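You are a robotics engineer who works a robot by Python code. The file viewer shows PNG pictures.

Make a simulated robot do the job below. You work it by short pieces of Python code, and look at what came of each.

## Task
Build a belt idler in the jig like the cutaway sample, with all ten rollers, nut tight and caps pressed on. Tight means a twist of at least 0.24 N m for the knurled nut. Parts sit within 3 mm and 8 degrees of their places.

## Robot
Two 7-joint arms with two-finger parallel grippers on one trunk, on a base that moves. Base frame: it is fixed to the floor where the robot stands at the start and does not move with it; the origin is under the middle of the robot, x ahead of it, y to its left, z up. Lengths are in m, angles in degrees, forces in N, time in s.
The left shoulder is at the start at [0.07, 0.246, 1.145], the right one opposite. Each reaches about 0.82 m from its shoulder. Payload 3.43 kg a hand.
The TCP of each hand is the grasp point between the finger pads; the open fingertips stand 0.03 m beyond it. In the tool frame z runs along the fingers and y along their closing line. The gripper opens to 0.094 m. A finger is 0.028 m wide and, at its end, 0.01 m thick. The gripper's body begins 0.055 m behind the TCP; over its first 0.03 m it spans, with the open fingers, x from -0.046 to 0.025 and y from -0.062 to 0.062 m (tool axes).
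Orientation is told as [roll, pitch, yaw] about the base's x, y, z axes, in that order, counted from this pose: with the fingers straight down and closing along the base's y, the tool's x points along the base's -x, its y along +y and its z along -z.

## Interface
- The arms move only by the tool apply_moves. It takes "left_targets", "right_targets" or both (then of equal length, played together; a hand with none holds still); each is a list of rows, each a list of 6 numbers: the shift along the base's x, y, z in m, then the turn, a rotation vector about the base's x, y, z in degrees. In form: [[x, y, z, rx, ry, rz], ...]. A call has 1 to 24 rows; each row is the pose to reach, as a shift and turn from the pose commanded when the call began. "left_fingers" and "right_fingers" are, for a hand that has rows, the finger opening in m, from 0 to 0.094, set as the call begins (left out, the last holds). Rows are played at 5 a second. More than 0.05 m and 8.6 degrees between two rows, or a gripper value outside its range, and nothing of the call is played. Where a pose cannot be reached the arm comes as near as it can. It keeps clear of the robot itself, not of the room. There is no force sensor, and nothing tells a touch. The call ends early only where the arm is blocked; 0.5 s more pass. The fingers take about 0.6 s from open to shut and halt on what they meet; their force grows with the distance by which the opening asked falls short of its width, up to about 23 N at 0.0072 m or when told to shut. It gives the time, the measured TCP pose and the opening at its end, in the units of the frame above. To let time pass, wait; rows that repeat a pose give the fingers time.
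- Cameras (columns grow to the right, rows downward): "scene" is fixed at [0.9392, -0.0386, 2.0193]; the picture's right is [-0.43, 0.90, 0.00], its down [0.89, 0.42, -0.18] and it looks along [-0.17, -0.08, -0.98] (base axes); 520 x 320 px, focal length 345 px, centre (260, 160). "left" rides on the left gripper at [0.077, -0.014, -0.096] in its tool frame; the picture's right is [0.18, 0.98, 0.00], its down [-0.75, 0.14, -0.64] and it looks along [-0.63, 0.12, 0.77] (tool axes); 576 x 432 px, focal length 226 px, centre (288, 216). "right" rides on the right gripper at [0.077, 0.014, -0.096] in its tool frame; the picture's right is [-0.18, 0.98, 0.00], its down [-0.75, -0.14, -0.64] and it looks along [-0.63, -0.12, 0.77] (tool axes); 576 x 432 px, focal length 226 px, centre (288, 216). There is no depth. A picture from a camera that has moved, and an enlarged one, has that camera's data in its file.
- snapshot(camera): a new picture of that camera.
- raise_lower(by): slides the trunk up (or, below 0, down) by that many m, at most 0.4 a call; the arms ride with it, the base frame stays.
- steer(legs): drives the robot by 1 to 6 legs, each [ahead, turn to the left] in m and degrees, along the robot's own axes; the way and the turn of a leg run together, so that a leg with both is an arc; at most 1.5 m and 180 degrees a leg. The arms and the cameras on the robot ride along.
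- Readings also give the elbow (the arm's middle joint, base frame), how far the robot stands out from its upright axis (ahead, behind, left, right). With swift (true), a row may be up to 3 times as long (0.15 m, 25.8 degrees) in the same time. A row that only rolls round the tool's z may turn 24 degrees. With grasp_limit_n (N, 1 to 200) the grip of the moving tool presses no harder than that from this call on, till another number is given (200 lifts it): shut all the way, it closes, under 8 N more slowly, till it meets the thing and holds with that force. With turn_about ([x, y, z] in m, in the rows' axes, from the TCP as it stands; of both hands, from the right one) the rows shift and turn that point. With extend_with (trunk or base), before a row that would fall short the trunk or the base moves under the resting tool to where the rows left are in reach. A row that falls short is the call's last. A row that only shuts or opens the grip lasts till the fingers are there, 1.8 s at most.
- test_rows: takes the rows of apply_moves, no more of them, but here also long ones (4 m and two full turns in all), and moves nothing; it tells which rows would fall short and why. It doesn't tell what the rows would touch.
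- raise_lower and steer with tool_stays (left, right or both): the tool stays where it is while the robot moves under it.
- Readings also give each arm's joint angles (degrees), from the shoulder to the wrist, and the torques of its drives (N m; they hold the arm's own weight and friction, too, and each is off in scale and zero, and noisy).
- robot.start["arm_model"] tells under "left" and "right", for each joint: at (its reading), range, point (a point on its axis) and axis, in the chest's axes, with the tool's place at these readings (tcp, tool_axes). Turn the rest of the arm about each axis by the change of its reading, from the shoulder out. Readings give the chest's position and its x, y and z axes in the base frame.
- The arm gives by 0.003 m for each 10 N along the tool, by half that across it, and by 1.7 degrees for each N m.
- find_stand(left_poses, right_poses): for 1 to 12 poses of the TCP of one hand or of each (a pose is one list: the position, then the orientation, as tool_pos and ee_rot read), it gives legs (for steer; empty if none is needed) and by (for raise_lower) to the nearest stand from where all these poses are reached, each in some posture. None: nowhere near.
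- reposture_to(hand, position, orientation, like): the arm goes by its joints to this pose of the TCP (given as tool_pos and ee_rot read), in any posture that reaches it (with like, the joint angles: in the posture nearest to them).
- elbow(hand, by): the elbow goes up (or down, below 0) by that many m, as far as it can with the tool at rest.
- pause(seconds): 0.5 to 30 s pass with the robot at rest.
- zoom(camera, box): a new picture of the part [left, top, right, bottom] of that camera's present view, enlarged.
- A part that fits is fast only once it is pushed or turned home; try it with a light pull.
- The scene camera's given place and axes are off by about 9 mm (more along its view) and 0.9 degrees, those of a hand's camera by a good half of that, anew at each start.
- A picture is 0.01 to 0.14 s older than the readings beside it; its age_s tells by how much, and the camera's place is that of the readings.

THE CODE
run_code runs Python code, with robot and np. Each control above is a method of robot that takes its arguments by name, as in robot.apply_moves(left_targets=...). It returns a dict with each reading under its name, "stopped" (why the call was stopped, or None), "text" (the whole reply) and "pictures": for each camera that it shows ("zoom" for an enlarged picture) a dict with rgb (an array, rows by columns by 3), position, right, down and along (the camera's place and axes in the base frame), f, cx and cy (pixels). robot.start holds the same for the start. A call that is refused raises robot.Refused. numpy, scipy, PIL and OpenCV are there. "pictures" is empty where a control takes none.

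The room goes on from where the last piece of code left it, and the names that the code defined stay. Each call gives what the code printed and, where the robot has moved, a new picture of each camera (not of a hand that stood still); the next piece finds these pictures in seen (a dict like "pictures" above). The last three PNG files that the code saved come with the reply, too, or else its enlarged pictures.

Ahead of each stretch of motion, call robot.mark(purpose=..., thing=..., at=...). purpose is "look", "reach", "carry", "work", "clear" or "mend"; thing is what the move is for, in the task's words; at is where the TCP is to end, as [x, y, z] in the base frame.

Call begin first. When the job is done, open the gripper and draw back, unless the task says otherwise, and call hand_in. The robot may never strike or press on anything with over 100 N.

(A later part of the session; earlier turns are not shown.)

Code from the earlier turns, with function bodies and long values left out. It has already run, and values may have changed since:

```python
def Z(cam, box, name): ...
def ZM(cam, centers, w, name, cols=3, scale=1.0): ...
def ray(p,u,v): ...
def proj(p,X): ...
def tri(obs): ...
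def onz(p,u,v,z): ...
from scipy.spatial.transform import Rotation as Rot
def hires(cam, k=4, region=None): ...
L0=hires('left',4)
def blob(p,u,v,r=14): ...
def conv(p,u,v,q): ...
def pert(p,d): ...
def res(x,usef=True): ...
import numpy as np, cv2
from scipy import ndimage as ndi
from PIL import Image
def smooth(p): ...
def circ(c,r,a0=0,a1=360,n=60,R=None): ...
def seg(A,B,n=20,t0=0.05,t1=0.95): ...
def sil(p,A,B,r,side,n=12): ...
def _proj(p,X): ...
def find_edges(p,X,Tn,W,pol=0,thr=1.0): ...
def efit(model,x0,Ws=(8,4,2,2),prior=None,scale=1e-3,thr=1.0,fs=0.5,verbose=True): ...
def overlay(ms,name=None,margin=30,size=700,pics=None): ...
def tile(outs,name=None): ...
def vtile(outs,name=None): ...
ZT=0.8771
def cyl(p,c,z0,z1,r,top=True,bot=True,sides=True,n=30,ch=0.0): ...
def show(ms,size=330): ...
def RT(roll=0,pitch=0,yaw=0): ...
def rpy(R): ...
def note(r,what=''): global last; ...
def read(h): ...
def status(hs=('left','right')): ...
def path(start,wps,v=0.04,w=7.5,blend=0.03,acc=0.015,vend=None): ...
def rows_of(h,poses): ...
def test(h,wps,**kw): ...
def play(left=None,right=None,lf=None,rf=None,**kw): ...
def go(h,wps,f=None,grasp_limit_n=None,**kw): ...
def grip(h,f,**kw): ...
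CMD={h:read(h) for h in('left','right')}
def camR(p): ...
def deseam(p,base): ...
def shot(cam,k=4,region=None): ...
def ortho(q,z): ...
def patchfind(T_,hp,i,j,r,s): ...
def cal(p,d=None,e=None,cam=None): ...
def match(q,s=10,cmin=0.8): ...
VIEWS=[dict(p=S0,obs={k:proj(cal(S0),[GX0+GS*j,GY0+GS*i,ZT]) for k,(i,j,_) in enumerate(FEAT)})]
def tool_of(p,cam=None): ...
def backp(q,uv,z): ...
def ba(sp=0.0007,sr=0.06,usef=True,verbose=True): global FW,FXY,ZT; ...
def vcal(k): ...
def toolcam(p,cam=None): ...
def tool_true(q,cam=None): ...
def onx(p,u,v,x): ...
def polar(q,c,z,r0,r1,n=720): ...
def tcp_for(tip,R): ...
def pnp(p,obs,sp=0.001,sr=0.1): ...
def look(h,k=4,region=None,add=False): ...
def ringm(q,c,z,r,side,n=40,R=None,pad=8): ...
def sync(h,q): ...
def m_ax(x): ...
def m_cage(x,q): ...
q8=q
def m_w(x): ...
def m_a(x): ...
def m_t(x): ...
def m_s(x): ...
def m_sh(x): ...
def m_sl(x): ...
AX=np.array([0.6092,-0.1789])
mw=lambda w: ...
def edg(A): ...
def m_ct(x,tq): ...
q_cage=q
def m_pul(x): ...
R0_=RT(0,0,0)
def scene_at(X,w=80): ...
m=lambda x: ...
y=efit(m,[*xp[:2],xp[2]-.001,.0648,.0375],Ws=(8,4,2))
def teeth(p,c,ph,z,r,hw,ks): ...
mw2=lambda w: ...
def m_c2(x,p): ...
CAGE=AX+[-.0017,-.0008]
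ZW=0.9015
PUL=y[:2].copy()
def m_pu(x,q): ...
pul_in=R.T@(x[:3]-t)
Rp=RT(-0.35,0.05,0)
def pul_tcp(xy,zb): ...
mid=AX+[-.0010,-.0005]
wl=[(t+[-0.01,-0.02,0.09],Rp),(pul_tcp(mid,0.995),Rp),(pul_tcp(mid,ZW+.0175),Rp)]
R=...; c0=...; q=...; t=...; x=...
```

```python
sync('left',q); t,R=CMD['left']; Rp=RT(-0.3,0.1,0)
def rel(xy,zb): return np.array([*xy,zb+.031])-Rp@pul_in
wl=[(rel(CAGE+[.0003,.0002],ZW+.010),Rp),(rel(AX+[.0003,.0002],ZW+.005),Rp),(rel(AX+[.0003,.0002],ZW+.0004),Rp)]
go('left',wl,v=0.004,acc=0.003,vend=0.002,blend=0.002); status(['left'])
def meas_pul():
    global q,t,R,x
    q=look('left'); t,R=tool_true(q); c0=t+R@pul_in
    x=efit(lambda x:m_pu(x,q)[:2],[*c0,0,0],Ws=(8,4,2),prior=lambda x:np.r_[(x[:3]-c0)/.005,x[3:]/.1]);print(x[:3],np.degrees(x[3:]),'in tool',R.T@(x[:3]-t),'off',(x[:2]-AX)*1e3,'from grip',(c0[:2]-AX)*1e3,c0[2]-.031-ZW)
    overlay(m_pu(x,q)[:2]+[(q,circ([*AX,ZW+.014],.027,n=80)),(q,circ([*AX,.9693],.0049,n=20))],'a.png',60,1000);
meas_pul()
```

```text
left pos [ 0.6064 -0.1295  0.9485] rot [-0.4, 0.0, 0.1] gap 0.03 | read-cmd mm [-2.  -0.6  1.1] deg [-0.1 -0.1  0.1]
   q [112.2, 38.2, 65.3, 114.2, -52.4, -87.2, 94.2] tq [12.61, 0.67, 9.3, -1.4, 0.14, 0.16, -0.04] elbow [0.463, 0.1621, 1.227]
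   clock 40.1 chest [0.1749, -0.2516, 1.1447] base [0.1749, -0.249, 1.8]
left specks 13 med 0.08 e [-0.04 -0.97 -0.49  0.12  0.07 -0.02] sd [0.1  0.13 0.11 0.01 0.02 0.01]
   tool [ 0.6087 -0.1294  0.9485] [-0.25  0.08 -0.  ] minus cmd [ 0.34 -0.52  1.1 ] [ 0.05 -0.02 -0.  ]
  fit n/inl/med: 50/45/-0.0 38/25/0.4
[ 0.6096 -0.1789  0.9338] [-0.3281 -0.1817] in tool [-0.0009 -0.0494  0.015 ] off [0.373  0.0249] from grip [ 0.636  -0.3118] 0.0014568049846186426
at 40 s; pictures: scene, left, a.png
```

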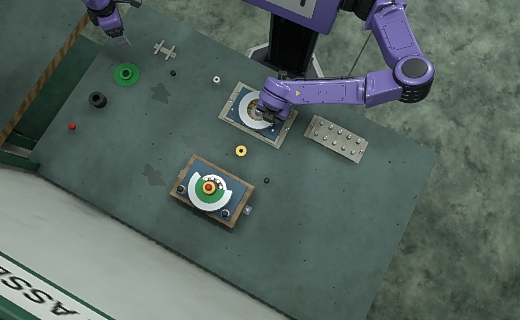

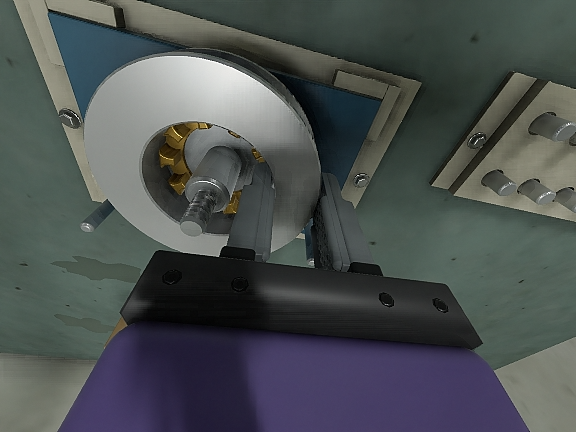

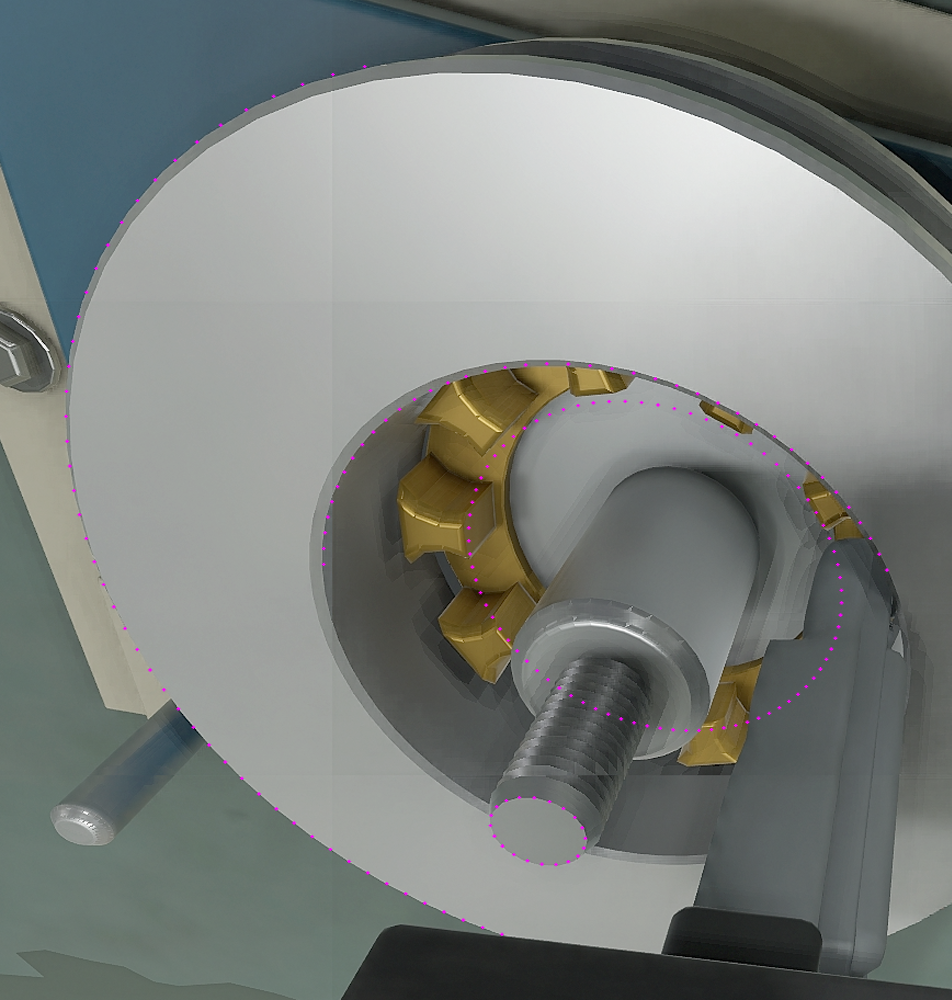

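```python
def profile(p,c,r0,r1,z0,z1,a0,a1,n=81,m=81):
    """edge strength over (r,z) for level circles about c"""
    out=np.zeros((m,n)); im=smooth(p).mean(2)
    for i,z in enumerate(np.linspace(z0,z1,m)):
        for j,r_ in enumerate(np.linspace(r0,r1,n)):
            X,Tn=circ([*c,z],r_,a0,a1,50); uv=proj(p,X); tt=proj(p,X+1e-4*Tn)-uv; tt/=np.linalg.norm(tt,axis=1)[:,None]; nn=np.c_[tt[:,1],-tt[:,0]]
            f=lambda w: ndi.map_coordinates(im,(w-0.5).T[::-1],order=1)
            out[i,j]=np.mean(np.abs(f(uv+.5*nn)-f(uv-.5*nn)))
    return out
for nm,p,a0,a1 in (('qc',q_cage,120,265),('q8',q8,80,300)):
    o=profile(p,AX,.043,.047,.898,.904,a0,a1,41,61)
    mx=(o==ndi.maximum_filter(o,9))
    print(nm,sorted([(round(o[i,j],1),round(43+.1*j,1),round(.898+.0001*i,4)) for i,j in zip(*np.nonzero(mx))],reverse=True)[:5])
ma=lambda x:[ringm(p,AX,x[0],.0124,'near',pad=10) for p in (q,q_cage)]
print('axle foot',efit(ma,[.9012],Ws=(6,3,2),thr=.3))
mc=lambda x:[(q,circ(x[:3],.0255,-125,-50,30)),(q,circ(x[:3],.0255,0,30,10))]
s1=scene_at([*AX,0.92],60)
k=robot.zoom(camera='left',box=[150,110,290,215])['pictures']['zoom']
tile([(255*(cv2.resize(k['rgb'],None,fx=1.9,fy=1.9,interpolation=cv2.INTER_CUBIC)/255.)**.7).astype(np.uint8),cv2.resize(s1['rgb'],None,fx=1.6,fy=1.6,interpolation=cv2.INTER_CUBIC)],'a.png');
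```

```text
qc [(np.float64(21.9), np.float64(46.0), np.float64(0.9005)), (np.float64(9.2), np.float64(45.2), np.float64(0.9013)), (np.float64(8.6), np.float64(45.7), np.float64(0.9025)), (np.float64(7.0), np.float64(46.2), np.float64(0.898)), (np.float64(0.8), np.float64(44.3), np.float64(0.902))]
q8 [(np.float64(20.8), np.float64(45.9), np.float64(0.9004)), (np.float64(16.6), np.float64(45.2), np.float64(0.9016)), (np.float64(0.5), np.float64(43.6), np.float64(0.901)), (np.float64(0.5), np.float64(43.5), np.float64(0.9026)), (np.float64(0.5), np.float64(43.4), np.float64(0.9004))]
  fit n/inl/med: 40/35/0.0 40/33/-0.0
axle foot [0.9013]
at 40 s; pictures: a.png
```

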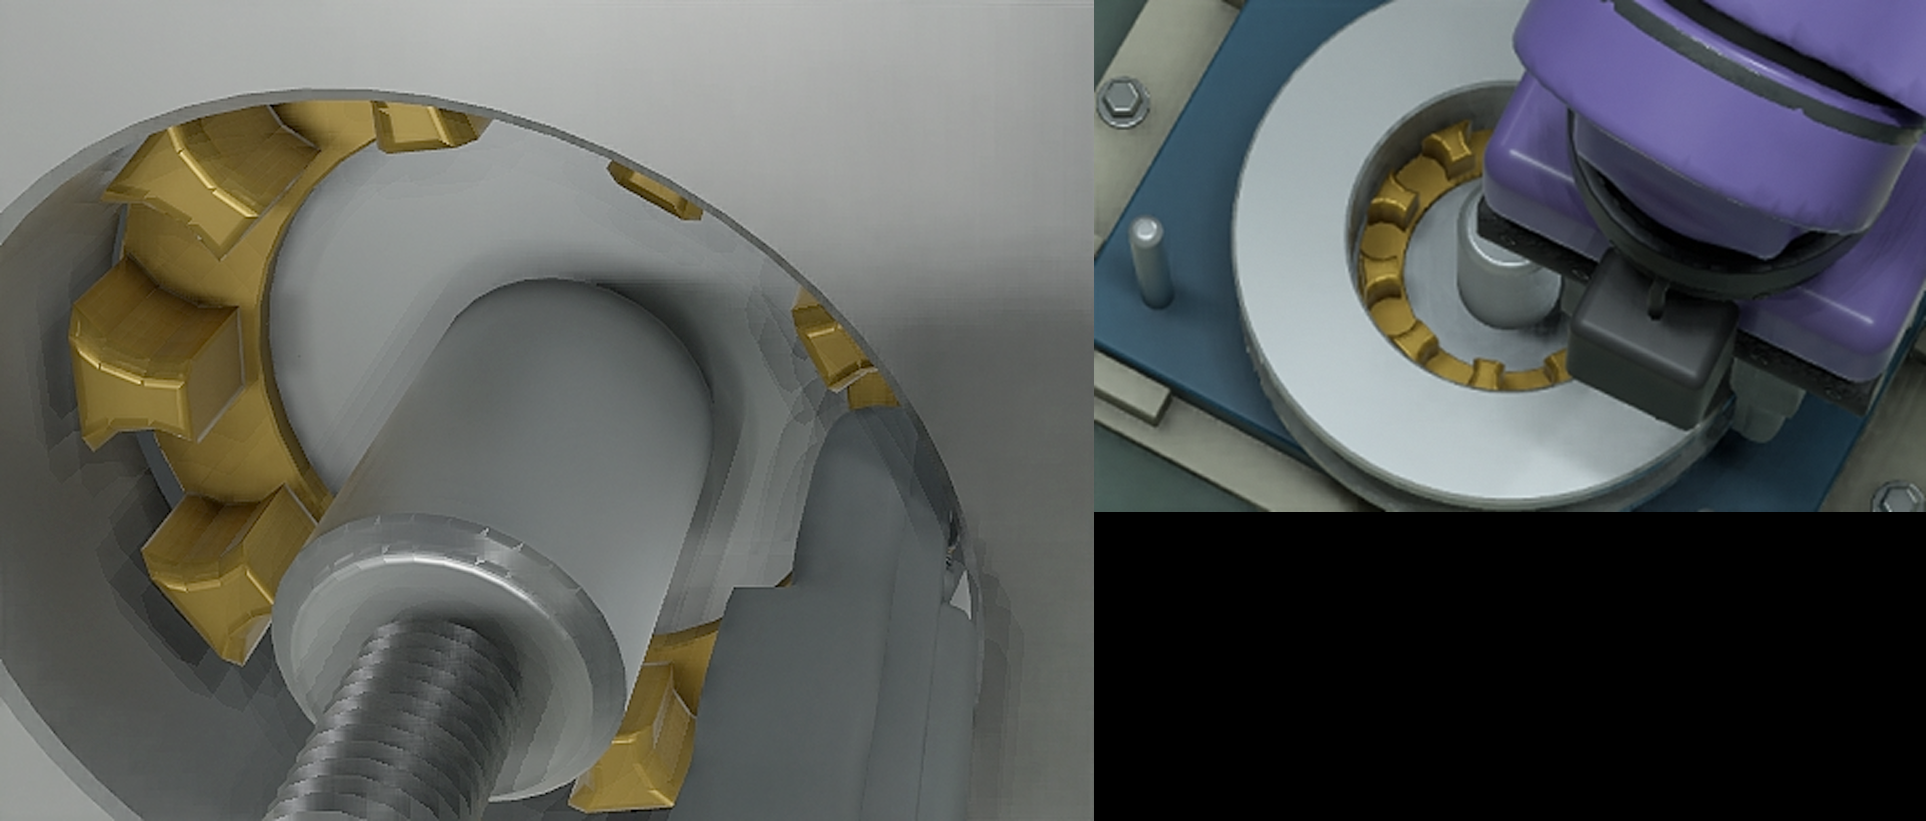

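```python
ZW=0.9014
def m_p2(x):
    Rk=Rot.from_rotvec([x[3],x[4],0]).as_matrix(); c=x[:3]
    return m_pu(x,q)[:2]+[(s1,circ(c,x[5],-130,-60,40,Rk)),(s1,circ(c,x[6],-50,45,30,Rk))]
x2=efit(m_p2,[*x,.0653,.0377],Ws=(4,2));print('pulley',x2[:3],np.degrees(x2[3:5]),x2[5:],(x2[:2]-AX)*1e3,x2[2]-ZW)
mc=lambda x:[(q,circ([*x[:2],ZW+x[2]],.0256,-125,-55,30)),(q,circ([*x[:2],ZW],.0256,-125,-55,30)),(q,circ([*x[:2],ZW],.0256,0,25,10)),(s1,circ([*x[:2],ZW+x[2]],.0256,-30,40,30)),(s1,circ([*x[:2],ZW],.0256,-130,-80,30))]
x3=efit(mc,[*(AX+[-.001,-.0003]),.0022],Ws=(4,3,2));print('cage',(x3[:2]-AX)*1e3,x3[2])
overlay(m_p2(x2)[1:]+mc(x3),'a.png',30,900);
```

```text
fit n/inl/med: 50/44/-0.0 38/27/0.2 37/36/0.0 30/27/-0.0
pulley [ 0.6096 -0.1791  0.9335] [-0.37   -0.3023] [0.0651 0.0378] [ 0.4344 -0.1592] 0.03210659857272147
  fit n/inl/med: 29/26/-0.1 29/29/-0.0 6/2/-1.1 27/7/-1.3 30/30/0.2
cage [-1.3307 -0.4349] 0.0024146181986935194
at 40 s; pictures: a.png
```

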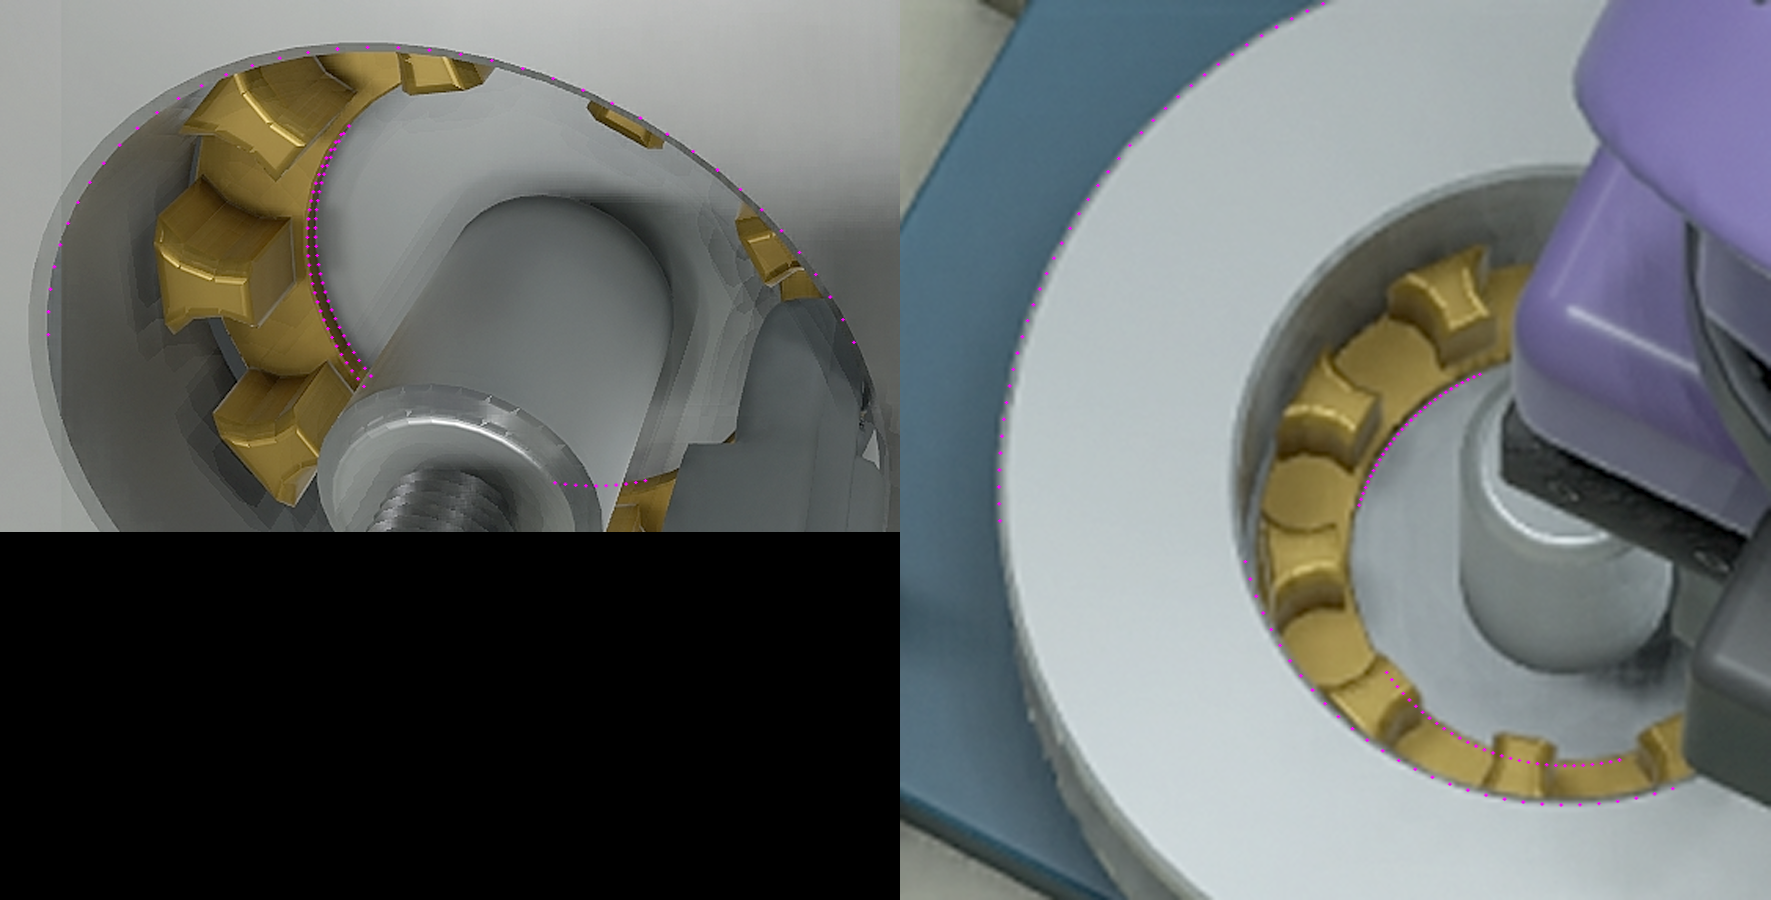

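```python
t0_,R=CMD['left']
robot.mark(purpose='work',thing='pulley',at=(t0_+[0,0,-.001]).tolist())
play(left=[(t0_+d,R) for d in np.array([[-.0008,-.0001,0],[-.0013,-.0002,-.0005],[-.0013,-.0002,-.0009],[-.0006,.0001,-.0009],[.0001,.0003,-.0009]])]); status(['left'])
def both_pul():
    global q,t,R,x,s1,x2,x3
    q=look('left'); t,R=tool_true(q); c0=t+R@pul_in; s1=scene_at([*AX,0.92],60)
    x2=efit(m_p2,[*c0,0,0,.0651,.0378],Ws=(6,3,2));print('pulley',np.degrees(x2[3:5]),x2[5:],(x2[:2]-AX)*1e3,x2[2]-ZW)
    x3=efit(mc,[*(AX+[-.0008,-.0003]),.0024],Ws=(4,3,2));print('cage',(x3[:2]-AX)*1e3,x3[2])
    overlay(m_p2(x2)[1:]+mc(x3),'a.png',30,700)
both_pul()
```

```text
left pos [ 0.6056 -0.1291  0.9479] rot [-0.4, 0.0, 0.1] gap 0.03 | read-cmd mm [-2.9 -0.5  1.4] deg [-0.1 -0.1  0.1]
   q [112.3, 38.3, 65.2, 114.4, -52.4, -87.1, 94.4] tq [10.66, -0.99, 8.33, -1.09, 0.41, 0.4, -0.13] elbow [0.4628, 0.1638, 1.2247]
   clock 41.2 chest [0.1747, -0.2514, 1.1447] base [0.1749, -0.249, 1.9]
left specks 14 med 0.10 e [ 0.22 -0.6  -0.51  0.09 -0.08  0.  ] sd [0.09 0.14 0.11 0.01 0.02 0.01]
   tool [ 0.6075 -0.129   0.9485] [-0.41 -0.06  0.07] minus cmd [-0.98 -0.42  1.93] [-0.11 -0.16  0.07]
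  fit n/inl/med: 50/44/-0.0 38/26/0.2 36/33/0.0 30/25/0.0
pulley [-0.5672 -0.4588] [0.065  0.0377] [-0.6446  0.1571] 0.032079678682406465
  fit n/inl/med: 30/28/-0.1 30/29/0.0 6/0/-1.1 25/7/-1.4 30/30/0.2
cage [-2.26   -0.1614] 0.0024347489385576895
at 41 s; pictures: scene, a.png
```

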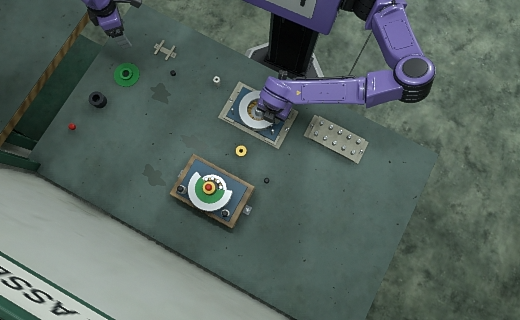

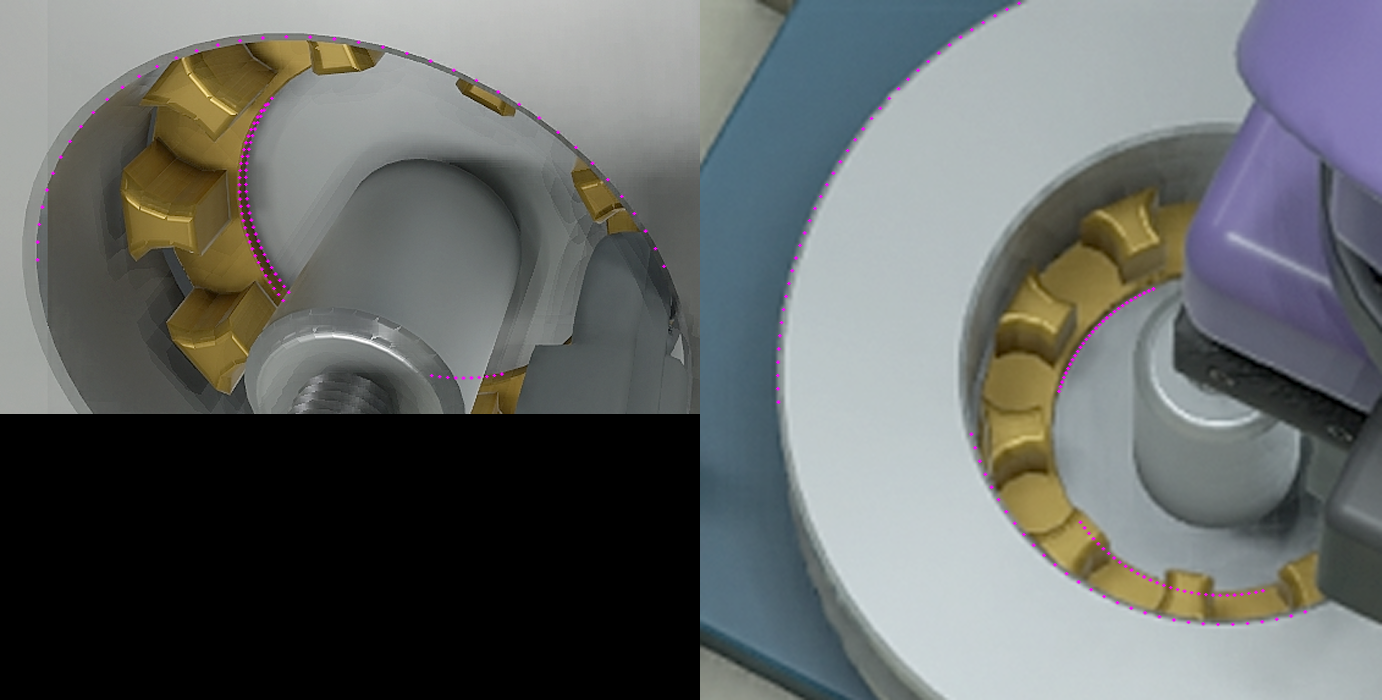

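```python
def crop(p,uv,r=60,k=4,g=0.6):
    u,v=int(uv[0]),int(uv[1]); im=cv2.resize(p['rgb'][v-r:v+r,u-r:u+r],None,fx=k,fy=k,interpolation=cv2.INTER_CUBIC); return (255*(im/255.)**g).astype(np.uint8)
def mark(im,p,uv0,X,r=60,k=4,col=(255,0,255)):
    for w in (proj(p,np.atleast_2d(X))-[int(uv0[0])-r,int(uv0[1])-r])*k-.5: cv2.circle(im,(int(w[0]*16),int(w[1]*16)),24,col,-1,cv2.LINE_AA,4)
    return im
rows=[]
for sg in(-1,1):
    row=[]
    for p,g in ((L0,.0941),(VIEWS[5]['p'],.0882),(q8,.0708),(q,.030)):
        tq=toolcam(p,'left'); X=np.array([.0137,sg*g/2,.03]); uv=proj(tq,X)
        row.append(mark(crop(p,uv),tq,uv,[X,X-[0,0,.005],X-[.005,0,0],X+[0,sg*.005,0]]))
    rows.append(tile(row))
vtile(rows,'a.png');
```

```text
at 41 s; pictures: a.png
```

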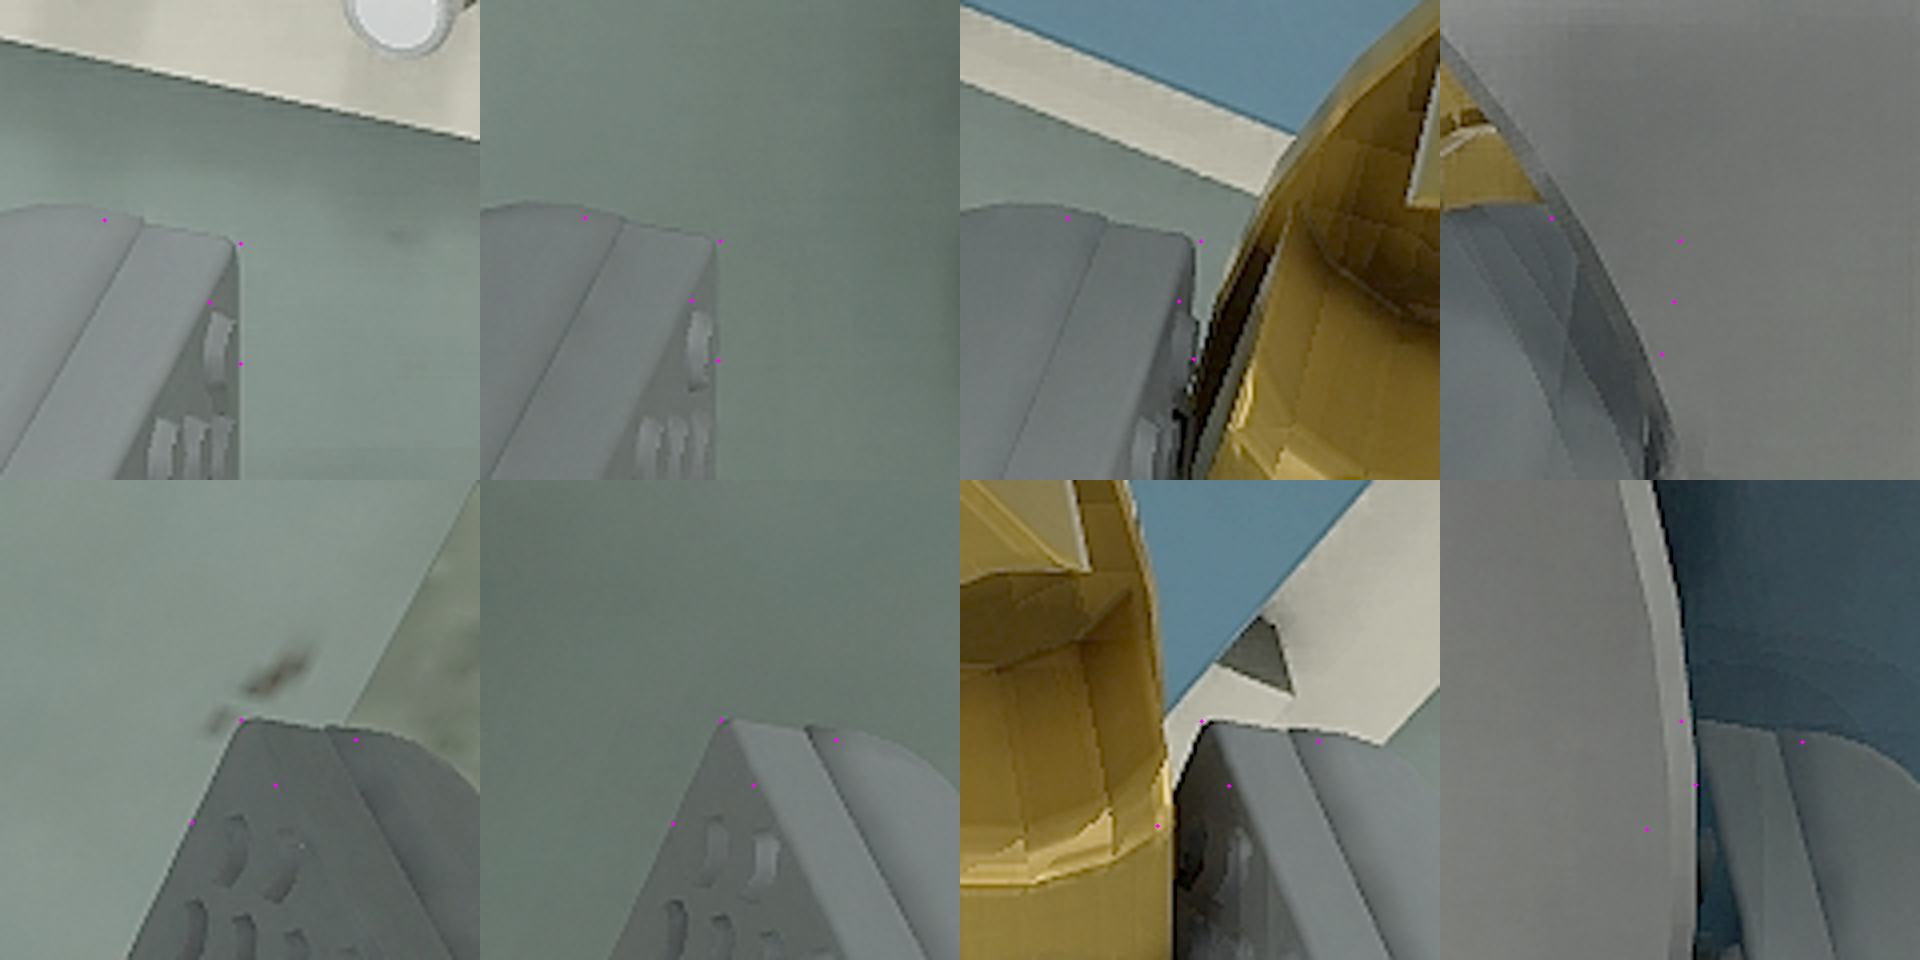

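```python
t0_,R=CMD['left']
robot.mark(purpose='mend',thing='roller cage',at=(t0_+[.001,0,.003]).tolist())
play(left=[(t0_+d,R) for d in np.array([[-.0003,0,.002],[0,0,.0036],[.0006,.0001,.0036],[.0011,.0002,.0036]])]); status(['left'])
both_pul()
```

```text
left pos [ 0.6093 -0.1286  0.9484] rot [-0.2, 0.2, -0.1] gap 0.03 | read-cmd mm [-0.3 -0.2 -1.7] deg [ 0.1  0.1 -0.1]
   q [112.5, 37.9, 65.1, 113.9, -51.8, -87.4, 94.1] tq [14.81, 1.02, 10.87, -2.79, 0.07, 0.39, -0.11] elbow [0.4623, 0.1575, 1.2267]
   clock 42.3 chest [0.1752, -0.2515, 1.1446] base [0.1749, -0.249, 1.8]
left specks 13 med 0.10 e [ 0.33  0.1  -0.18 -0.01  0.14  0.03] sd [0.1  0.13 0.12 0.01 0.02 0.01]
   tool [ 0.6097 -0.1287  0.9491] [-0.16  0.16 -0.03] minus cmd [ 0.07 -0.34 -1.09] [ 0.14  0.06 -0.03]
  fit n/inl/med: 50/44/-0.0 38/26/0.2 38/36/0.0 30/27/0.0
pulley [-0.2949 -0.2167] [0.065  0.0378] [1.3307 0.5444] 0.03251285643299562
  fit n/inl/med: 28/21/-0.1 27/21/0.2 7/5/0.3 30/19/-0.5 30/30/0.1
cage [-0.8683  0.6294] 0.0025947701008554296
at 42 s; pictures: scene, a.png
```

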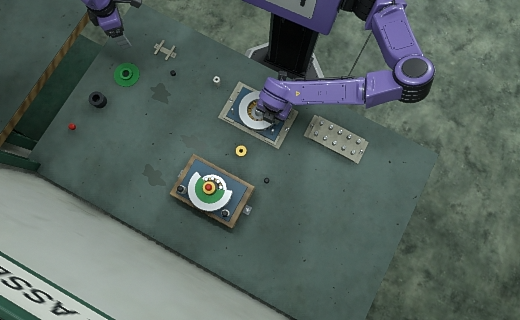

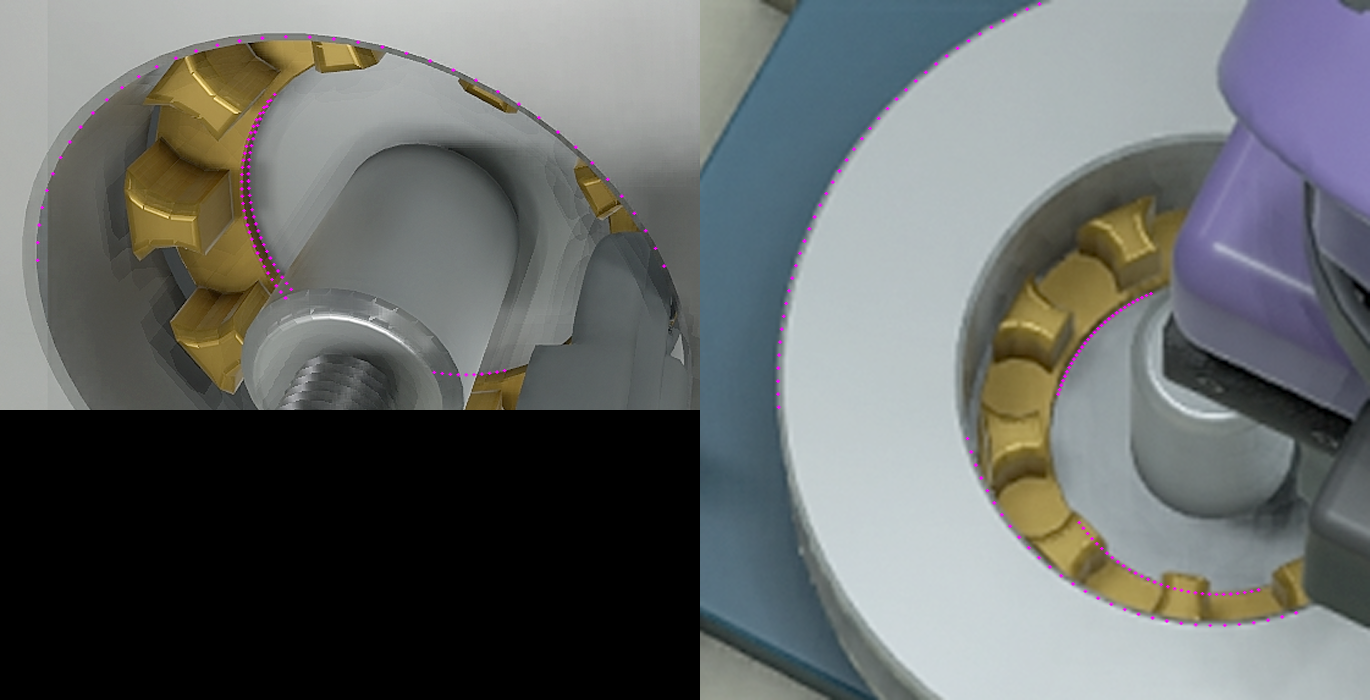

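```python
t0_,R=CMD['left']; p0=(x2[:2]-AX)*1e3
play(left=[(t0_+np.array([*(np.array(d)-p0),0.3])*1e-3,R) for d in [(1.2,-.5),(1.8,-1.3),(1.8,-1.3),(0.8,-0.6),(-0.1,0.05)]]); status(['left'])
both_pul()
```

```text
left pos [ 0.6066 -0.1282  0.9483] rot [-0.2, 0.2, -0.1] gap 0.03 | read-cmd mm [-1.6  0.7 -2.1] deg [ 0.1  0.1 -0.1]
   q [112.8, 38.1, 65.0, 114.3, -51.9, -87.3, 94.2] tq [15.29, 1.01, 11.0, -2.76, 0.12, 0.5, 0.06] elbow [0.4623, 0.1606, 1.2272]
   clock 43.7 chest [0.1753, -0.2513, 1.1446] base [0.1749, -0.249, 1.8]
left specks 12 med 0.05 e [-0.14  0.19  0.55  0.    0.13  0.03] sd [0.09 0.14 0.12 0.01 0.02 0.01]
   tool [ 0.6083 -0.1288  0.95  ] [-0.21  0.11 -0.02] minus cmd [ 0.13  0.08 -0.49] [ 0.09  0.01 -0.02]
  fit n/inl/med: 50/44/-0.0 38/28/0.2 37/33/-0.1 30/28/-0.0
pulley [-0.3224 -0.2907] [0.0651 0.038 ] [-0.0184  0.4329] 0.033433697698794895
  fit n/inl/med: 30/24/0.0 28/23/-0.0 6/5/0.2 27/18/-0.6 30/30/0.1
cage [0.0861 0.2251] 0.0026293532882970296
at 44 s; pictures: scene, a.png
```

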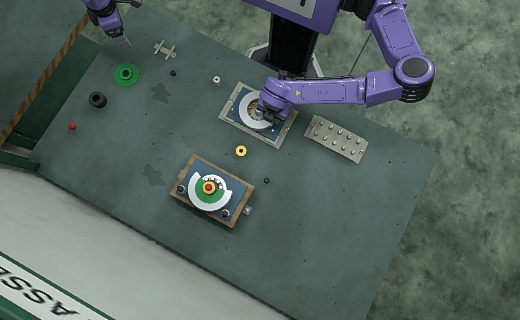

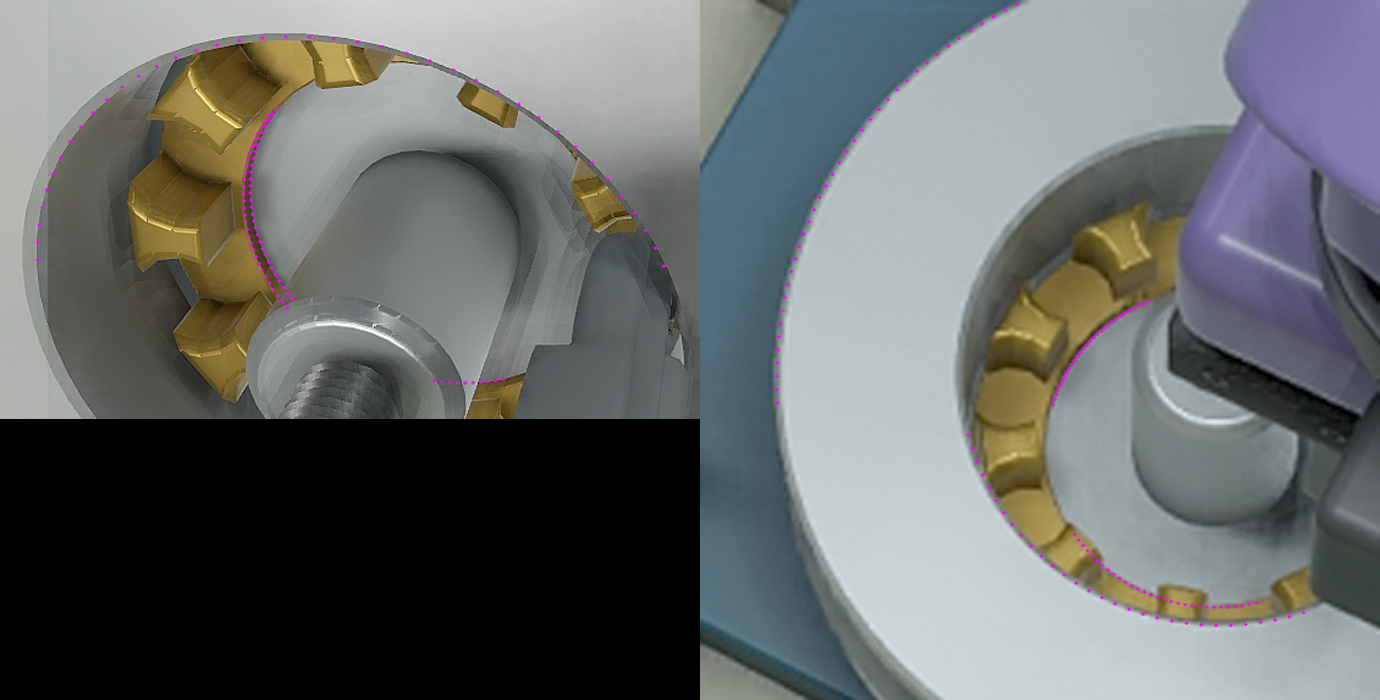

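```python
t0_,R=CMD['left']
robot.mark(purpose='carry',thing='pulley',at=(t0_+[0,0,-.004]).tolist())
play(left=[(t0_+np.array(d)*1e-3,R) for d in [(0,-.1,-2),(0,-.2,-3.4),(0,-.2,-4.0)]]); status(['left'])
both_pul()
```

```text
left pos [ 0.6067 -0.1278  0.9477] rot [-0.2, 0.1, 0.2] gap 0.03 | read-cmd mm [-1.5  1.3  1.3] deg [0.1 0.  0.2]
   q [111.8, 38.3, 65.7, 114.2, -52.5, -87.6, 94.5] tq [11.59, 0.21, 9.04, -1.37, 0.24, 0.87, -0.05] elbow [0.4632, 0.1631, 1.2263]
   clock 44.6 chest [0.1744, -0.25, 1.1455] base [0.1749, -0.249, 1.9]
left specks 13 med 0.07 e [ 0.38 -0.96  0.24  0.1   0.01  0.04] sd [0.09 0.16 0.12 0.01 0.02 0.02]
   tool [ 0.6082 -0.1287  0.9486] [-0.24  0.02 -0.  ] minus cmd [0.09 0.4  2.11] [ 0.06 -0.08 -0.  ]
  fit n/inl/med: 50/45/-0.0 37/24/0.1 37/37/0.0 30/28/-0.1
pulley [-0.3965 -0.4445] [0.065  0.0378] [0.025  0.4532] 0.03189765741273631
  fit n/inl/med: 29/24/-0.1 29/23/-0.1 6/4/0.1 28/15/-0.8 30/30/0.1
cage [ 0.1237 -0.001 ] 0.0025468105373063466
at 45 s; pictures: scene, a.png
```

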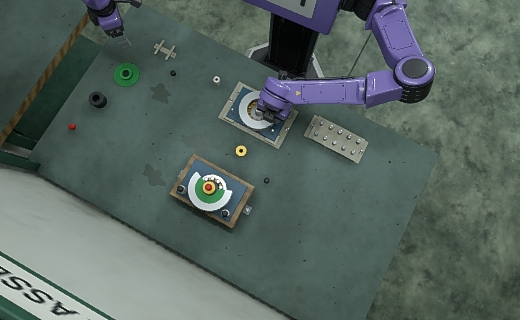

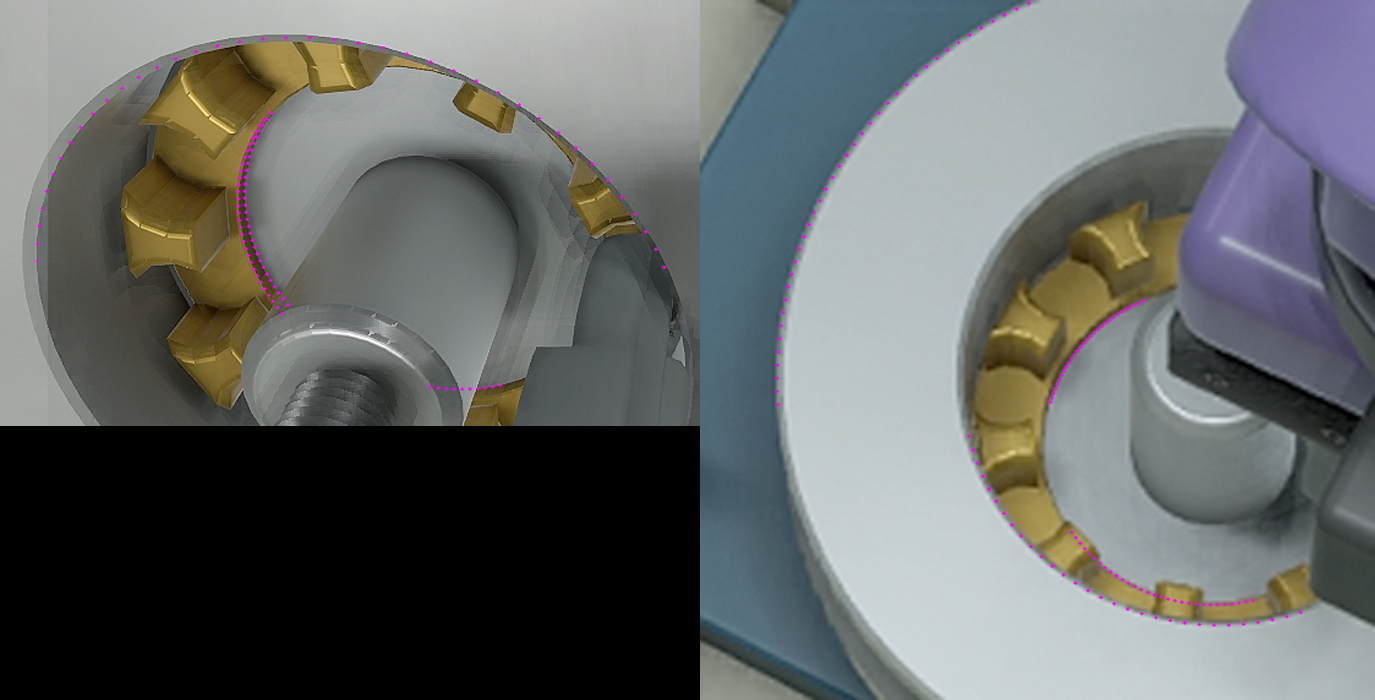

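```python
t0_,R=CMD['left']
robot.mark(purpose='clear',thing='pulley',at=(t0_+[0,0,.08]).tolist())
play(left=[(t0_+np.array(d)*1e-3,R) for d in [(0,0,3.2)]])
grip('left',0.037); status(['left'])
both_pul()
```

```text
left pos [ 0.6063 -0.13    0.9495] rot [-0.1, 0.2, 0.2] gap 0.0367 | read-cmd mm [-1.9 -0.9 -0.1] deg [0.2 0.1 0.2]
   q [112.0, 37.9, 65.6, 114.0, -52.1, -87.7, 94.5] tq [11.9, 0.47, 9.13, -2.16, -0.06, 0.2, -0.09] elbow [0.4633, 0.1624, 1.2253]
   clock 45.9 chest [0.1747, -0.2498, 1.1456] base [0.1749, -0.249, 1.8]
left specks 12 med 0.08 e [ 0.19 -0.21 -0.22 -0.07  0.02 -0.16] sd [0.1  0.15 0.12 0.01 0.02 0.01]
   tool [ 0.6085 -0.1301  0.9493] [-0.13  0.09  0.01] minus cmd [ 0.39 -1.05 -0.32] [ 0.17 -0.01  0.01]
  fit n/inl/med: 13/9/0.2 29/14/0.0 37/33/-0.1 30/30/0.0
pulley [-0.3079  0.2451] [0.0642 0.0378] [ 0.6965 -0.5021] 0.033472240751191484
  fit n/inl/med: 30/24/-0.1 29/29/0.0 4/3/-0.2 28/10/-1.3 30/30/0.2
cage [ 0.3263 -0.6016] 0.0024996219669579474
at 46 s; pictures: scene, left, a.png
```

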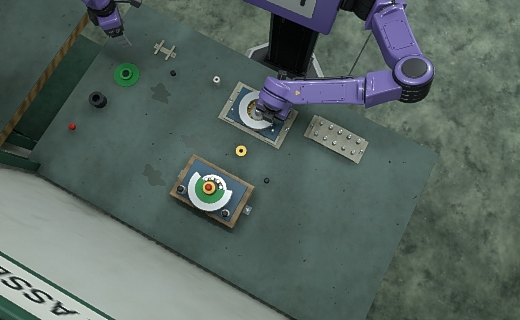

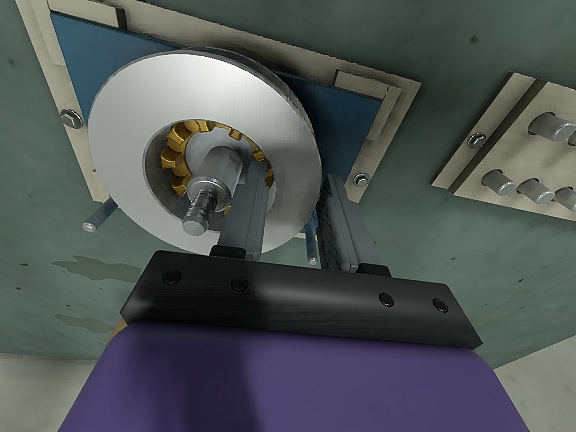

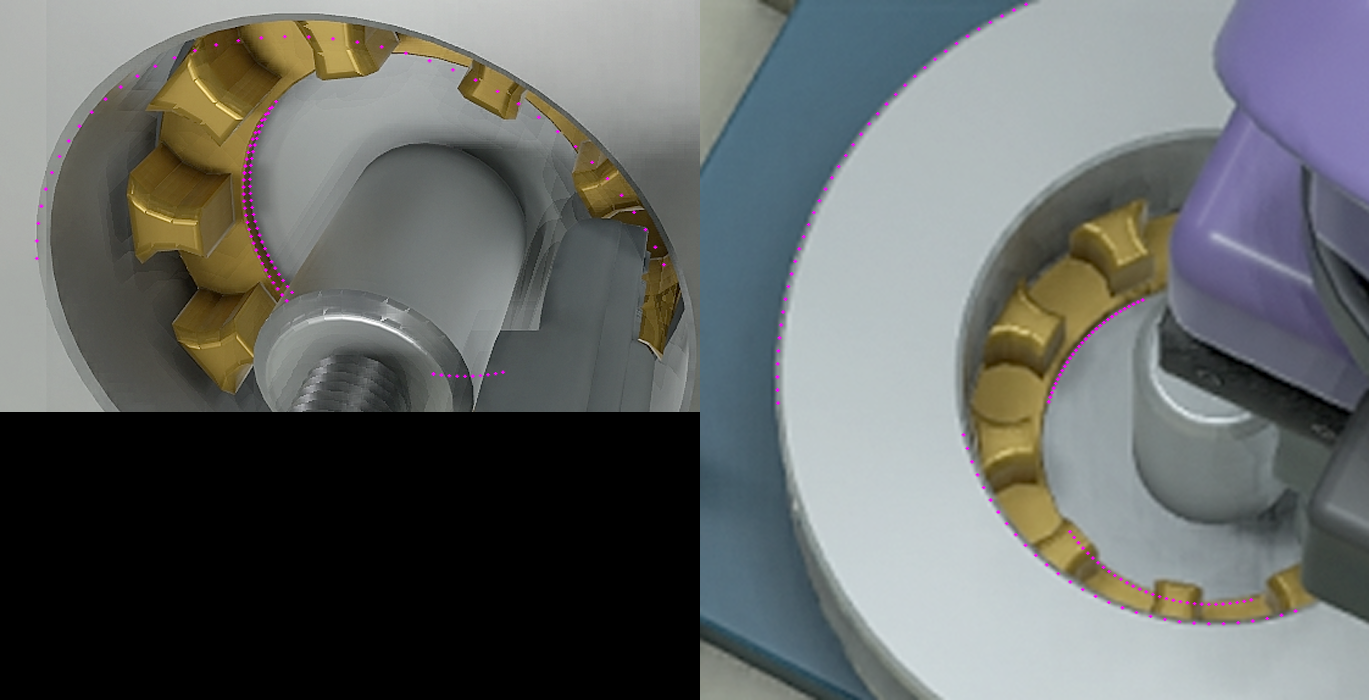

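```python
x2=efit(m_p2,[*AX,ZW+.0305,0,0,.0651,.0378],Ws=(8,4,2));print('pulley',np.degrees(x2[3:5]),x2[5:],(x2[:2]-AX)*1e3,x2[2]-ZW)
CAGE=x3[:2].copy()
ims=[polar(p,CAGE,ZW+h,0.024,0.038)[:,400:660] for p in (q,s1) for h in(.013,.014,.015,.016,.017)]
A=np.vstack(ims[:5]);B=np.vstack(ims[5:])
Image.fromarray((255*(np.hstack([A,B])/255.)**.7).astype(np.uint8)).resize((1820,700),Image.BICUBIC).save('b.png')
t,R=tool_true(q); tq=toolcam(q)
X=np.array([.0137,-.0367/2,.03]); uv=proj(tq,X)
im1=mark(crop(q,uv,110,3),tq,uv,[X,X-[0,0,.005],X-[.005,0,0],X+[0,-.005,0]],110,3)
X=np.array([.0137,.0367/2,.03]); uv=proj(tq,X)
im2=mark(crop(q,uv,110,3),tq,uv,[X,X-[0,0,.005],X-[.005,0,0],X+[0,.005,0]],110,3)
tile([im1,im2,overlay(m_p2(x2)[:2],None,20,600)],'a.png');
```

```text
fit n/inl/med: 50/38/-0.1 34/23/0.2 38/37/0.0 30/29/-0.0
pulley [-0.4293 -0.5169] [0.0649 0.0378] [-0.1855 -0.3774] 0.03006926953254907
at 46 s; pictures: b.png, a.png
```

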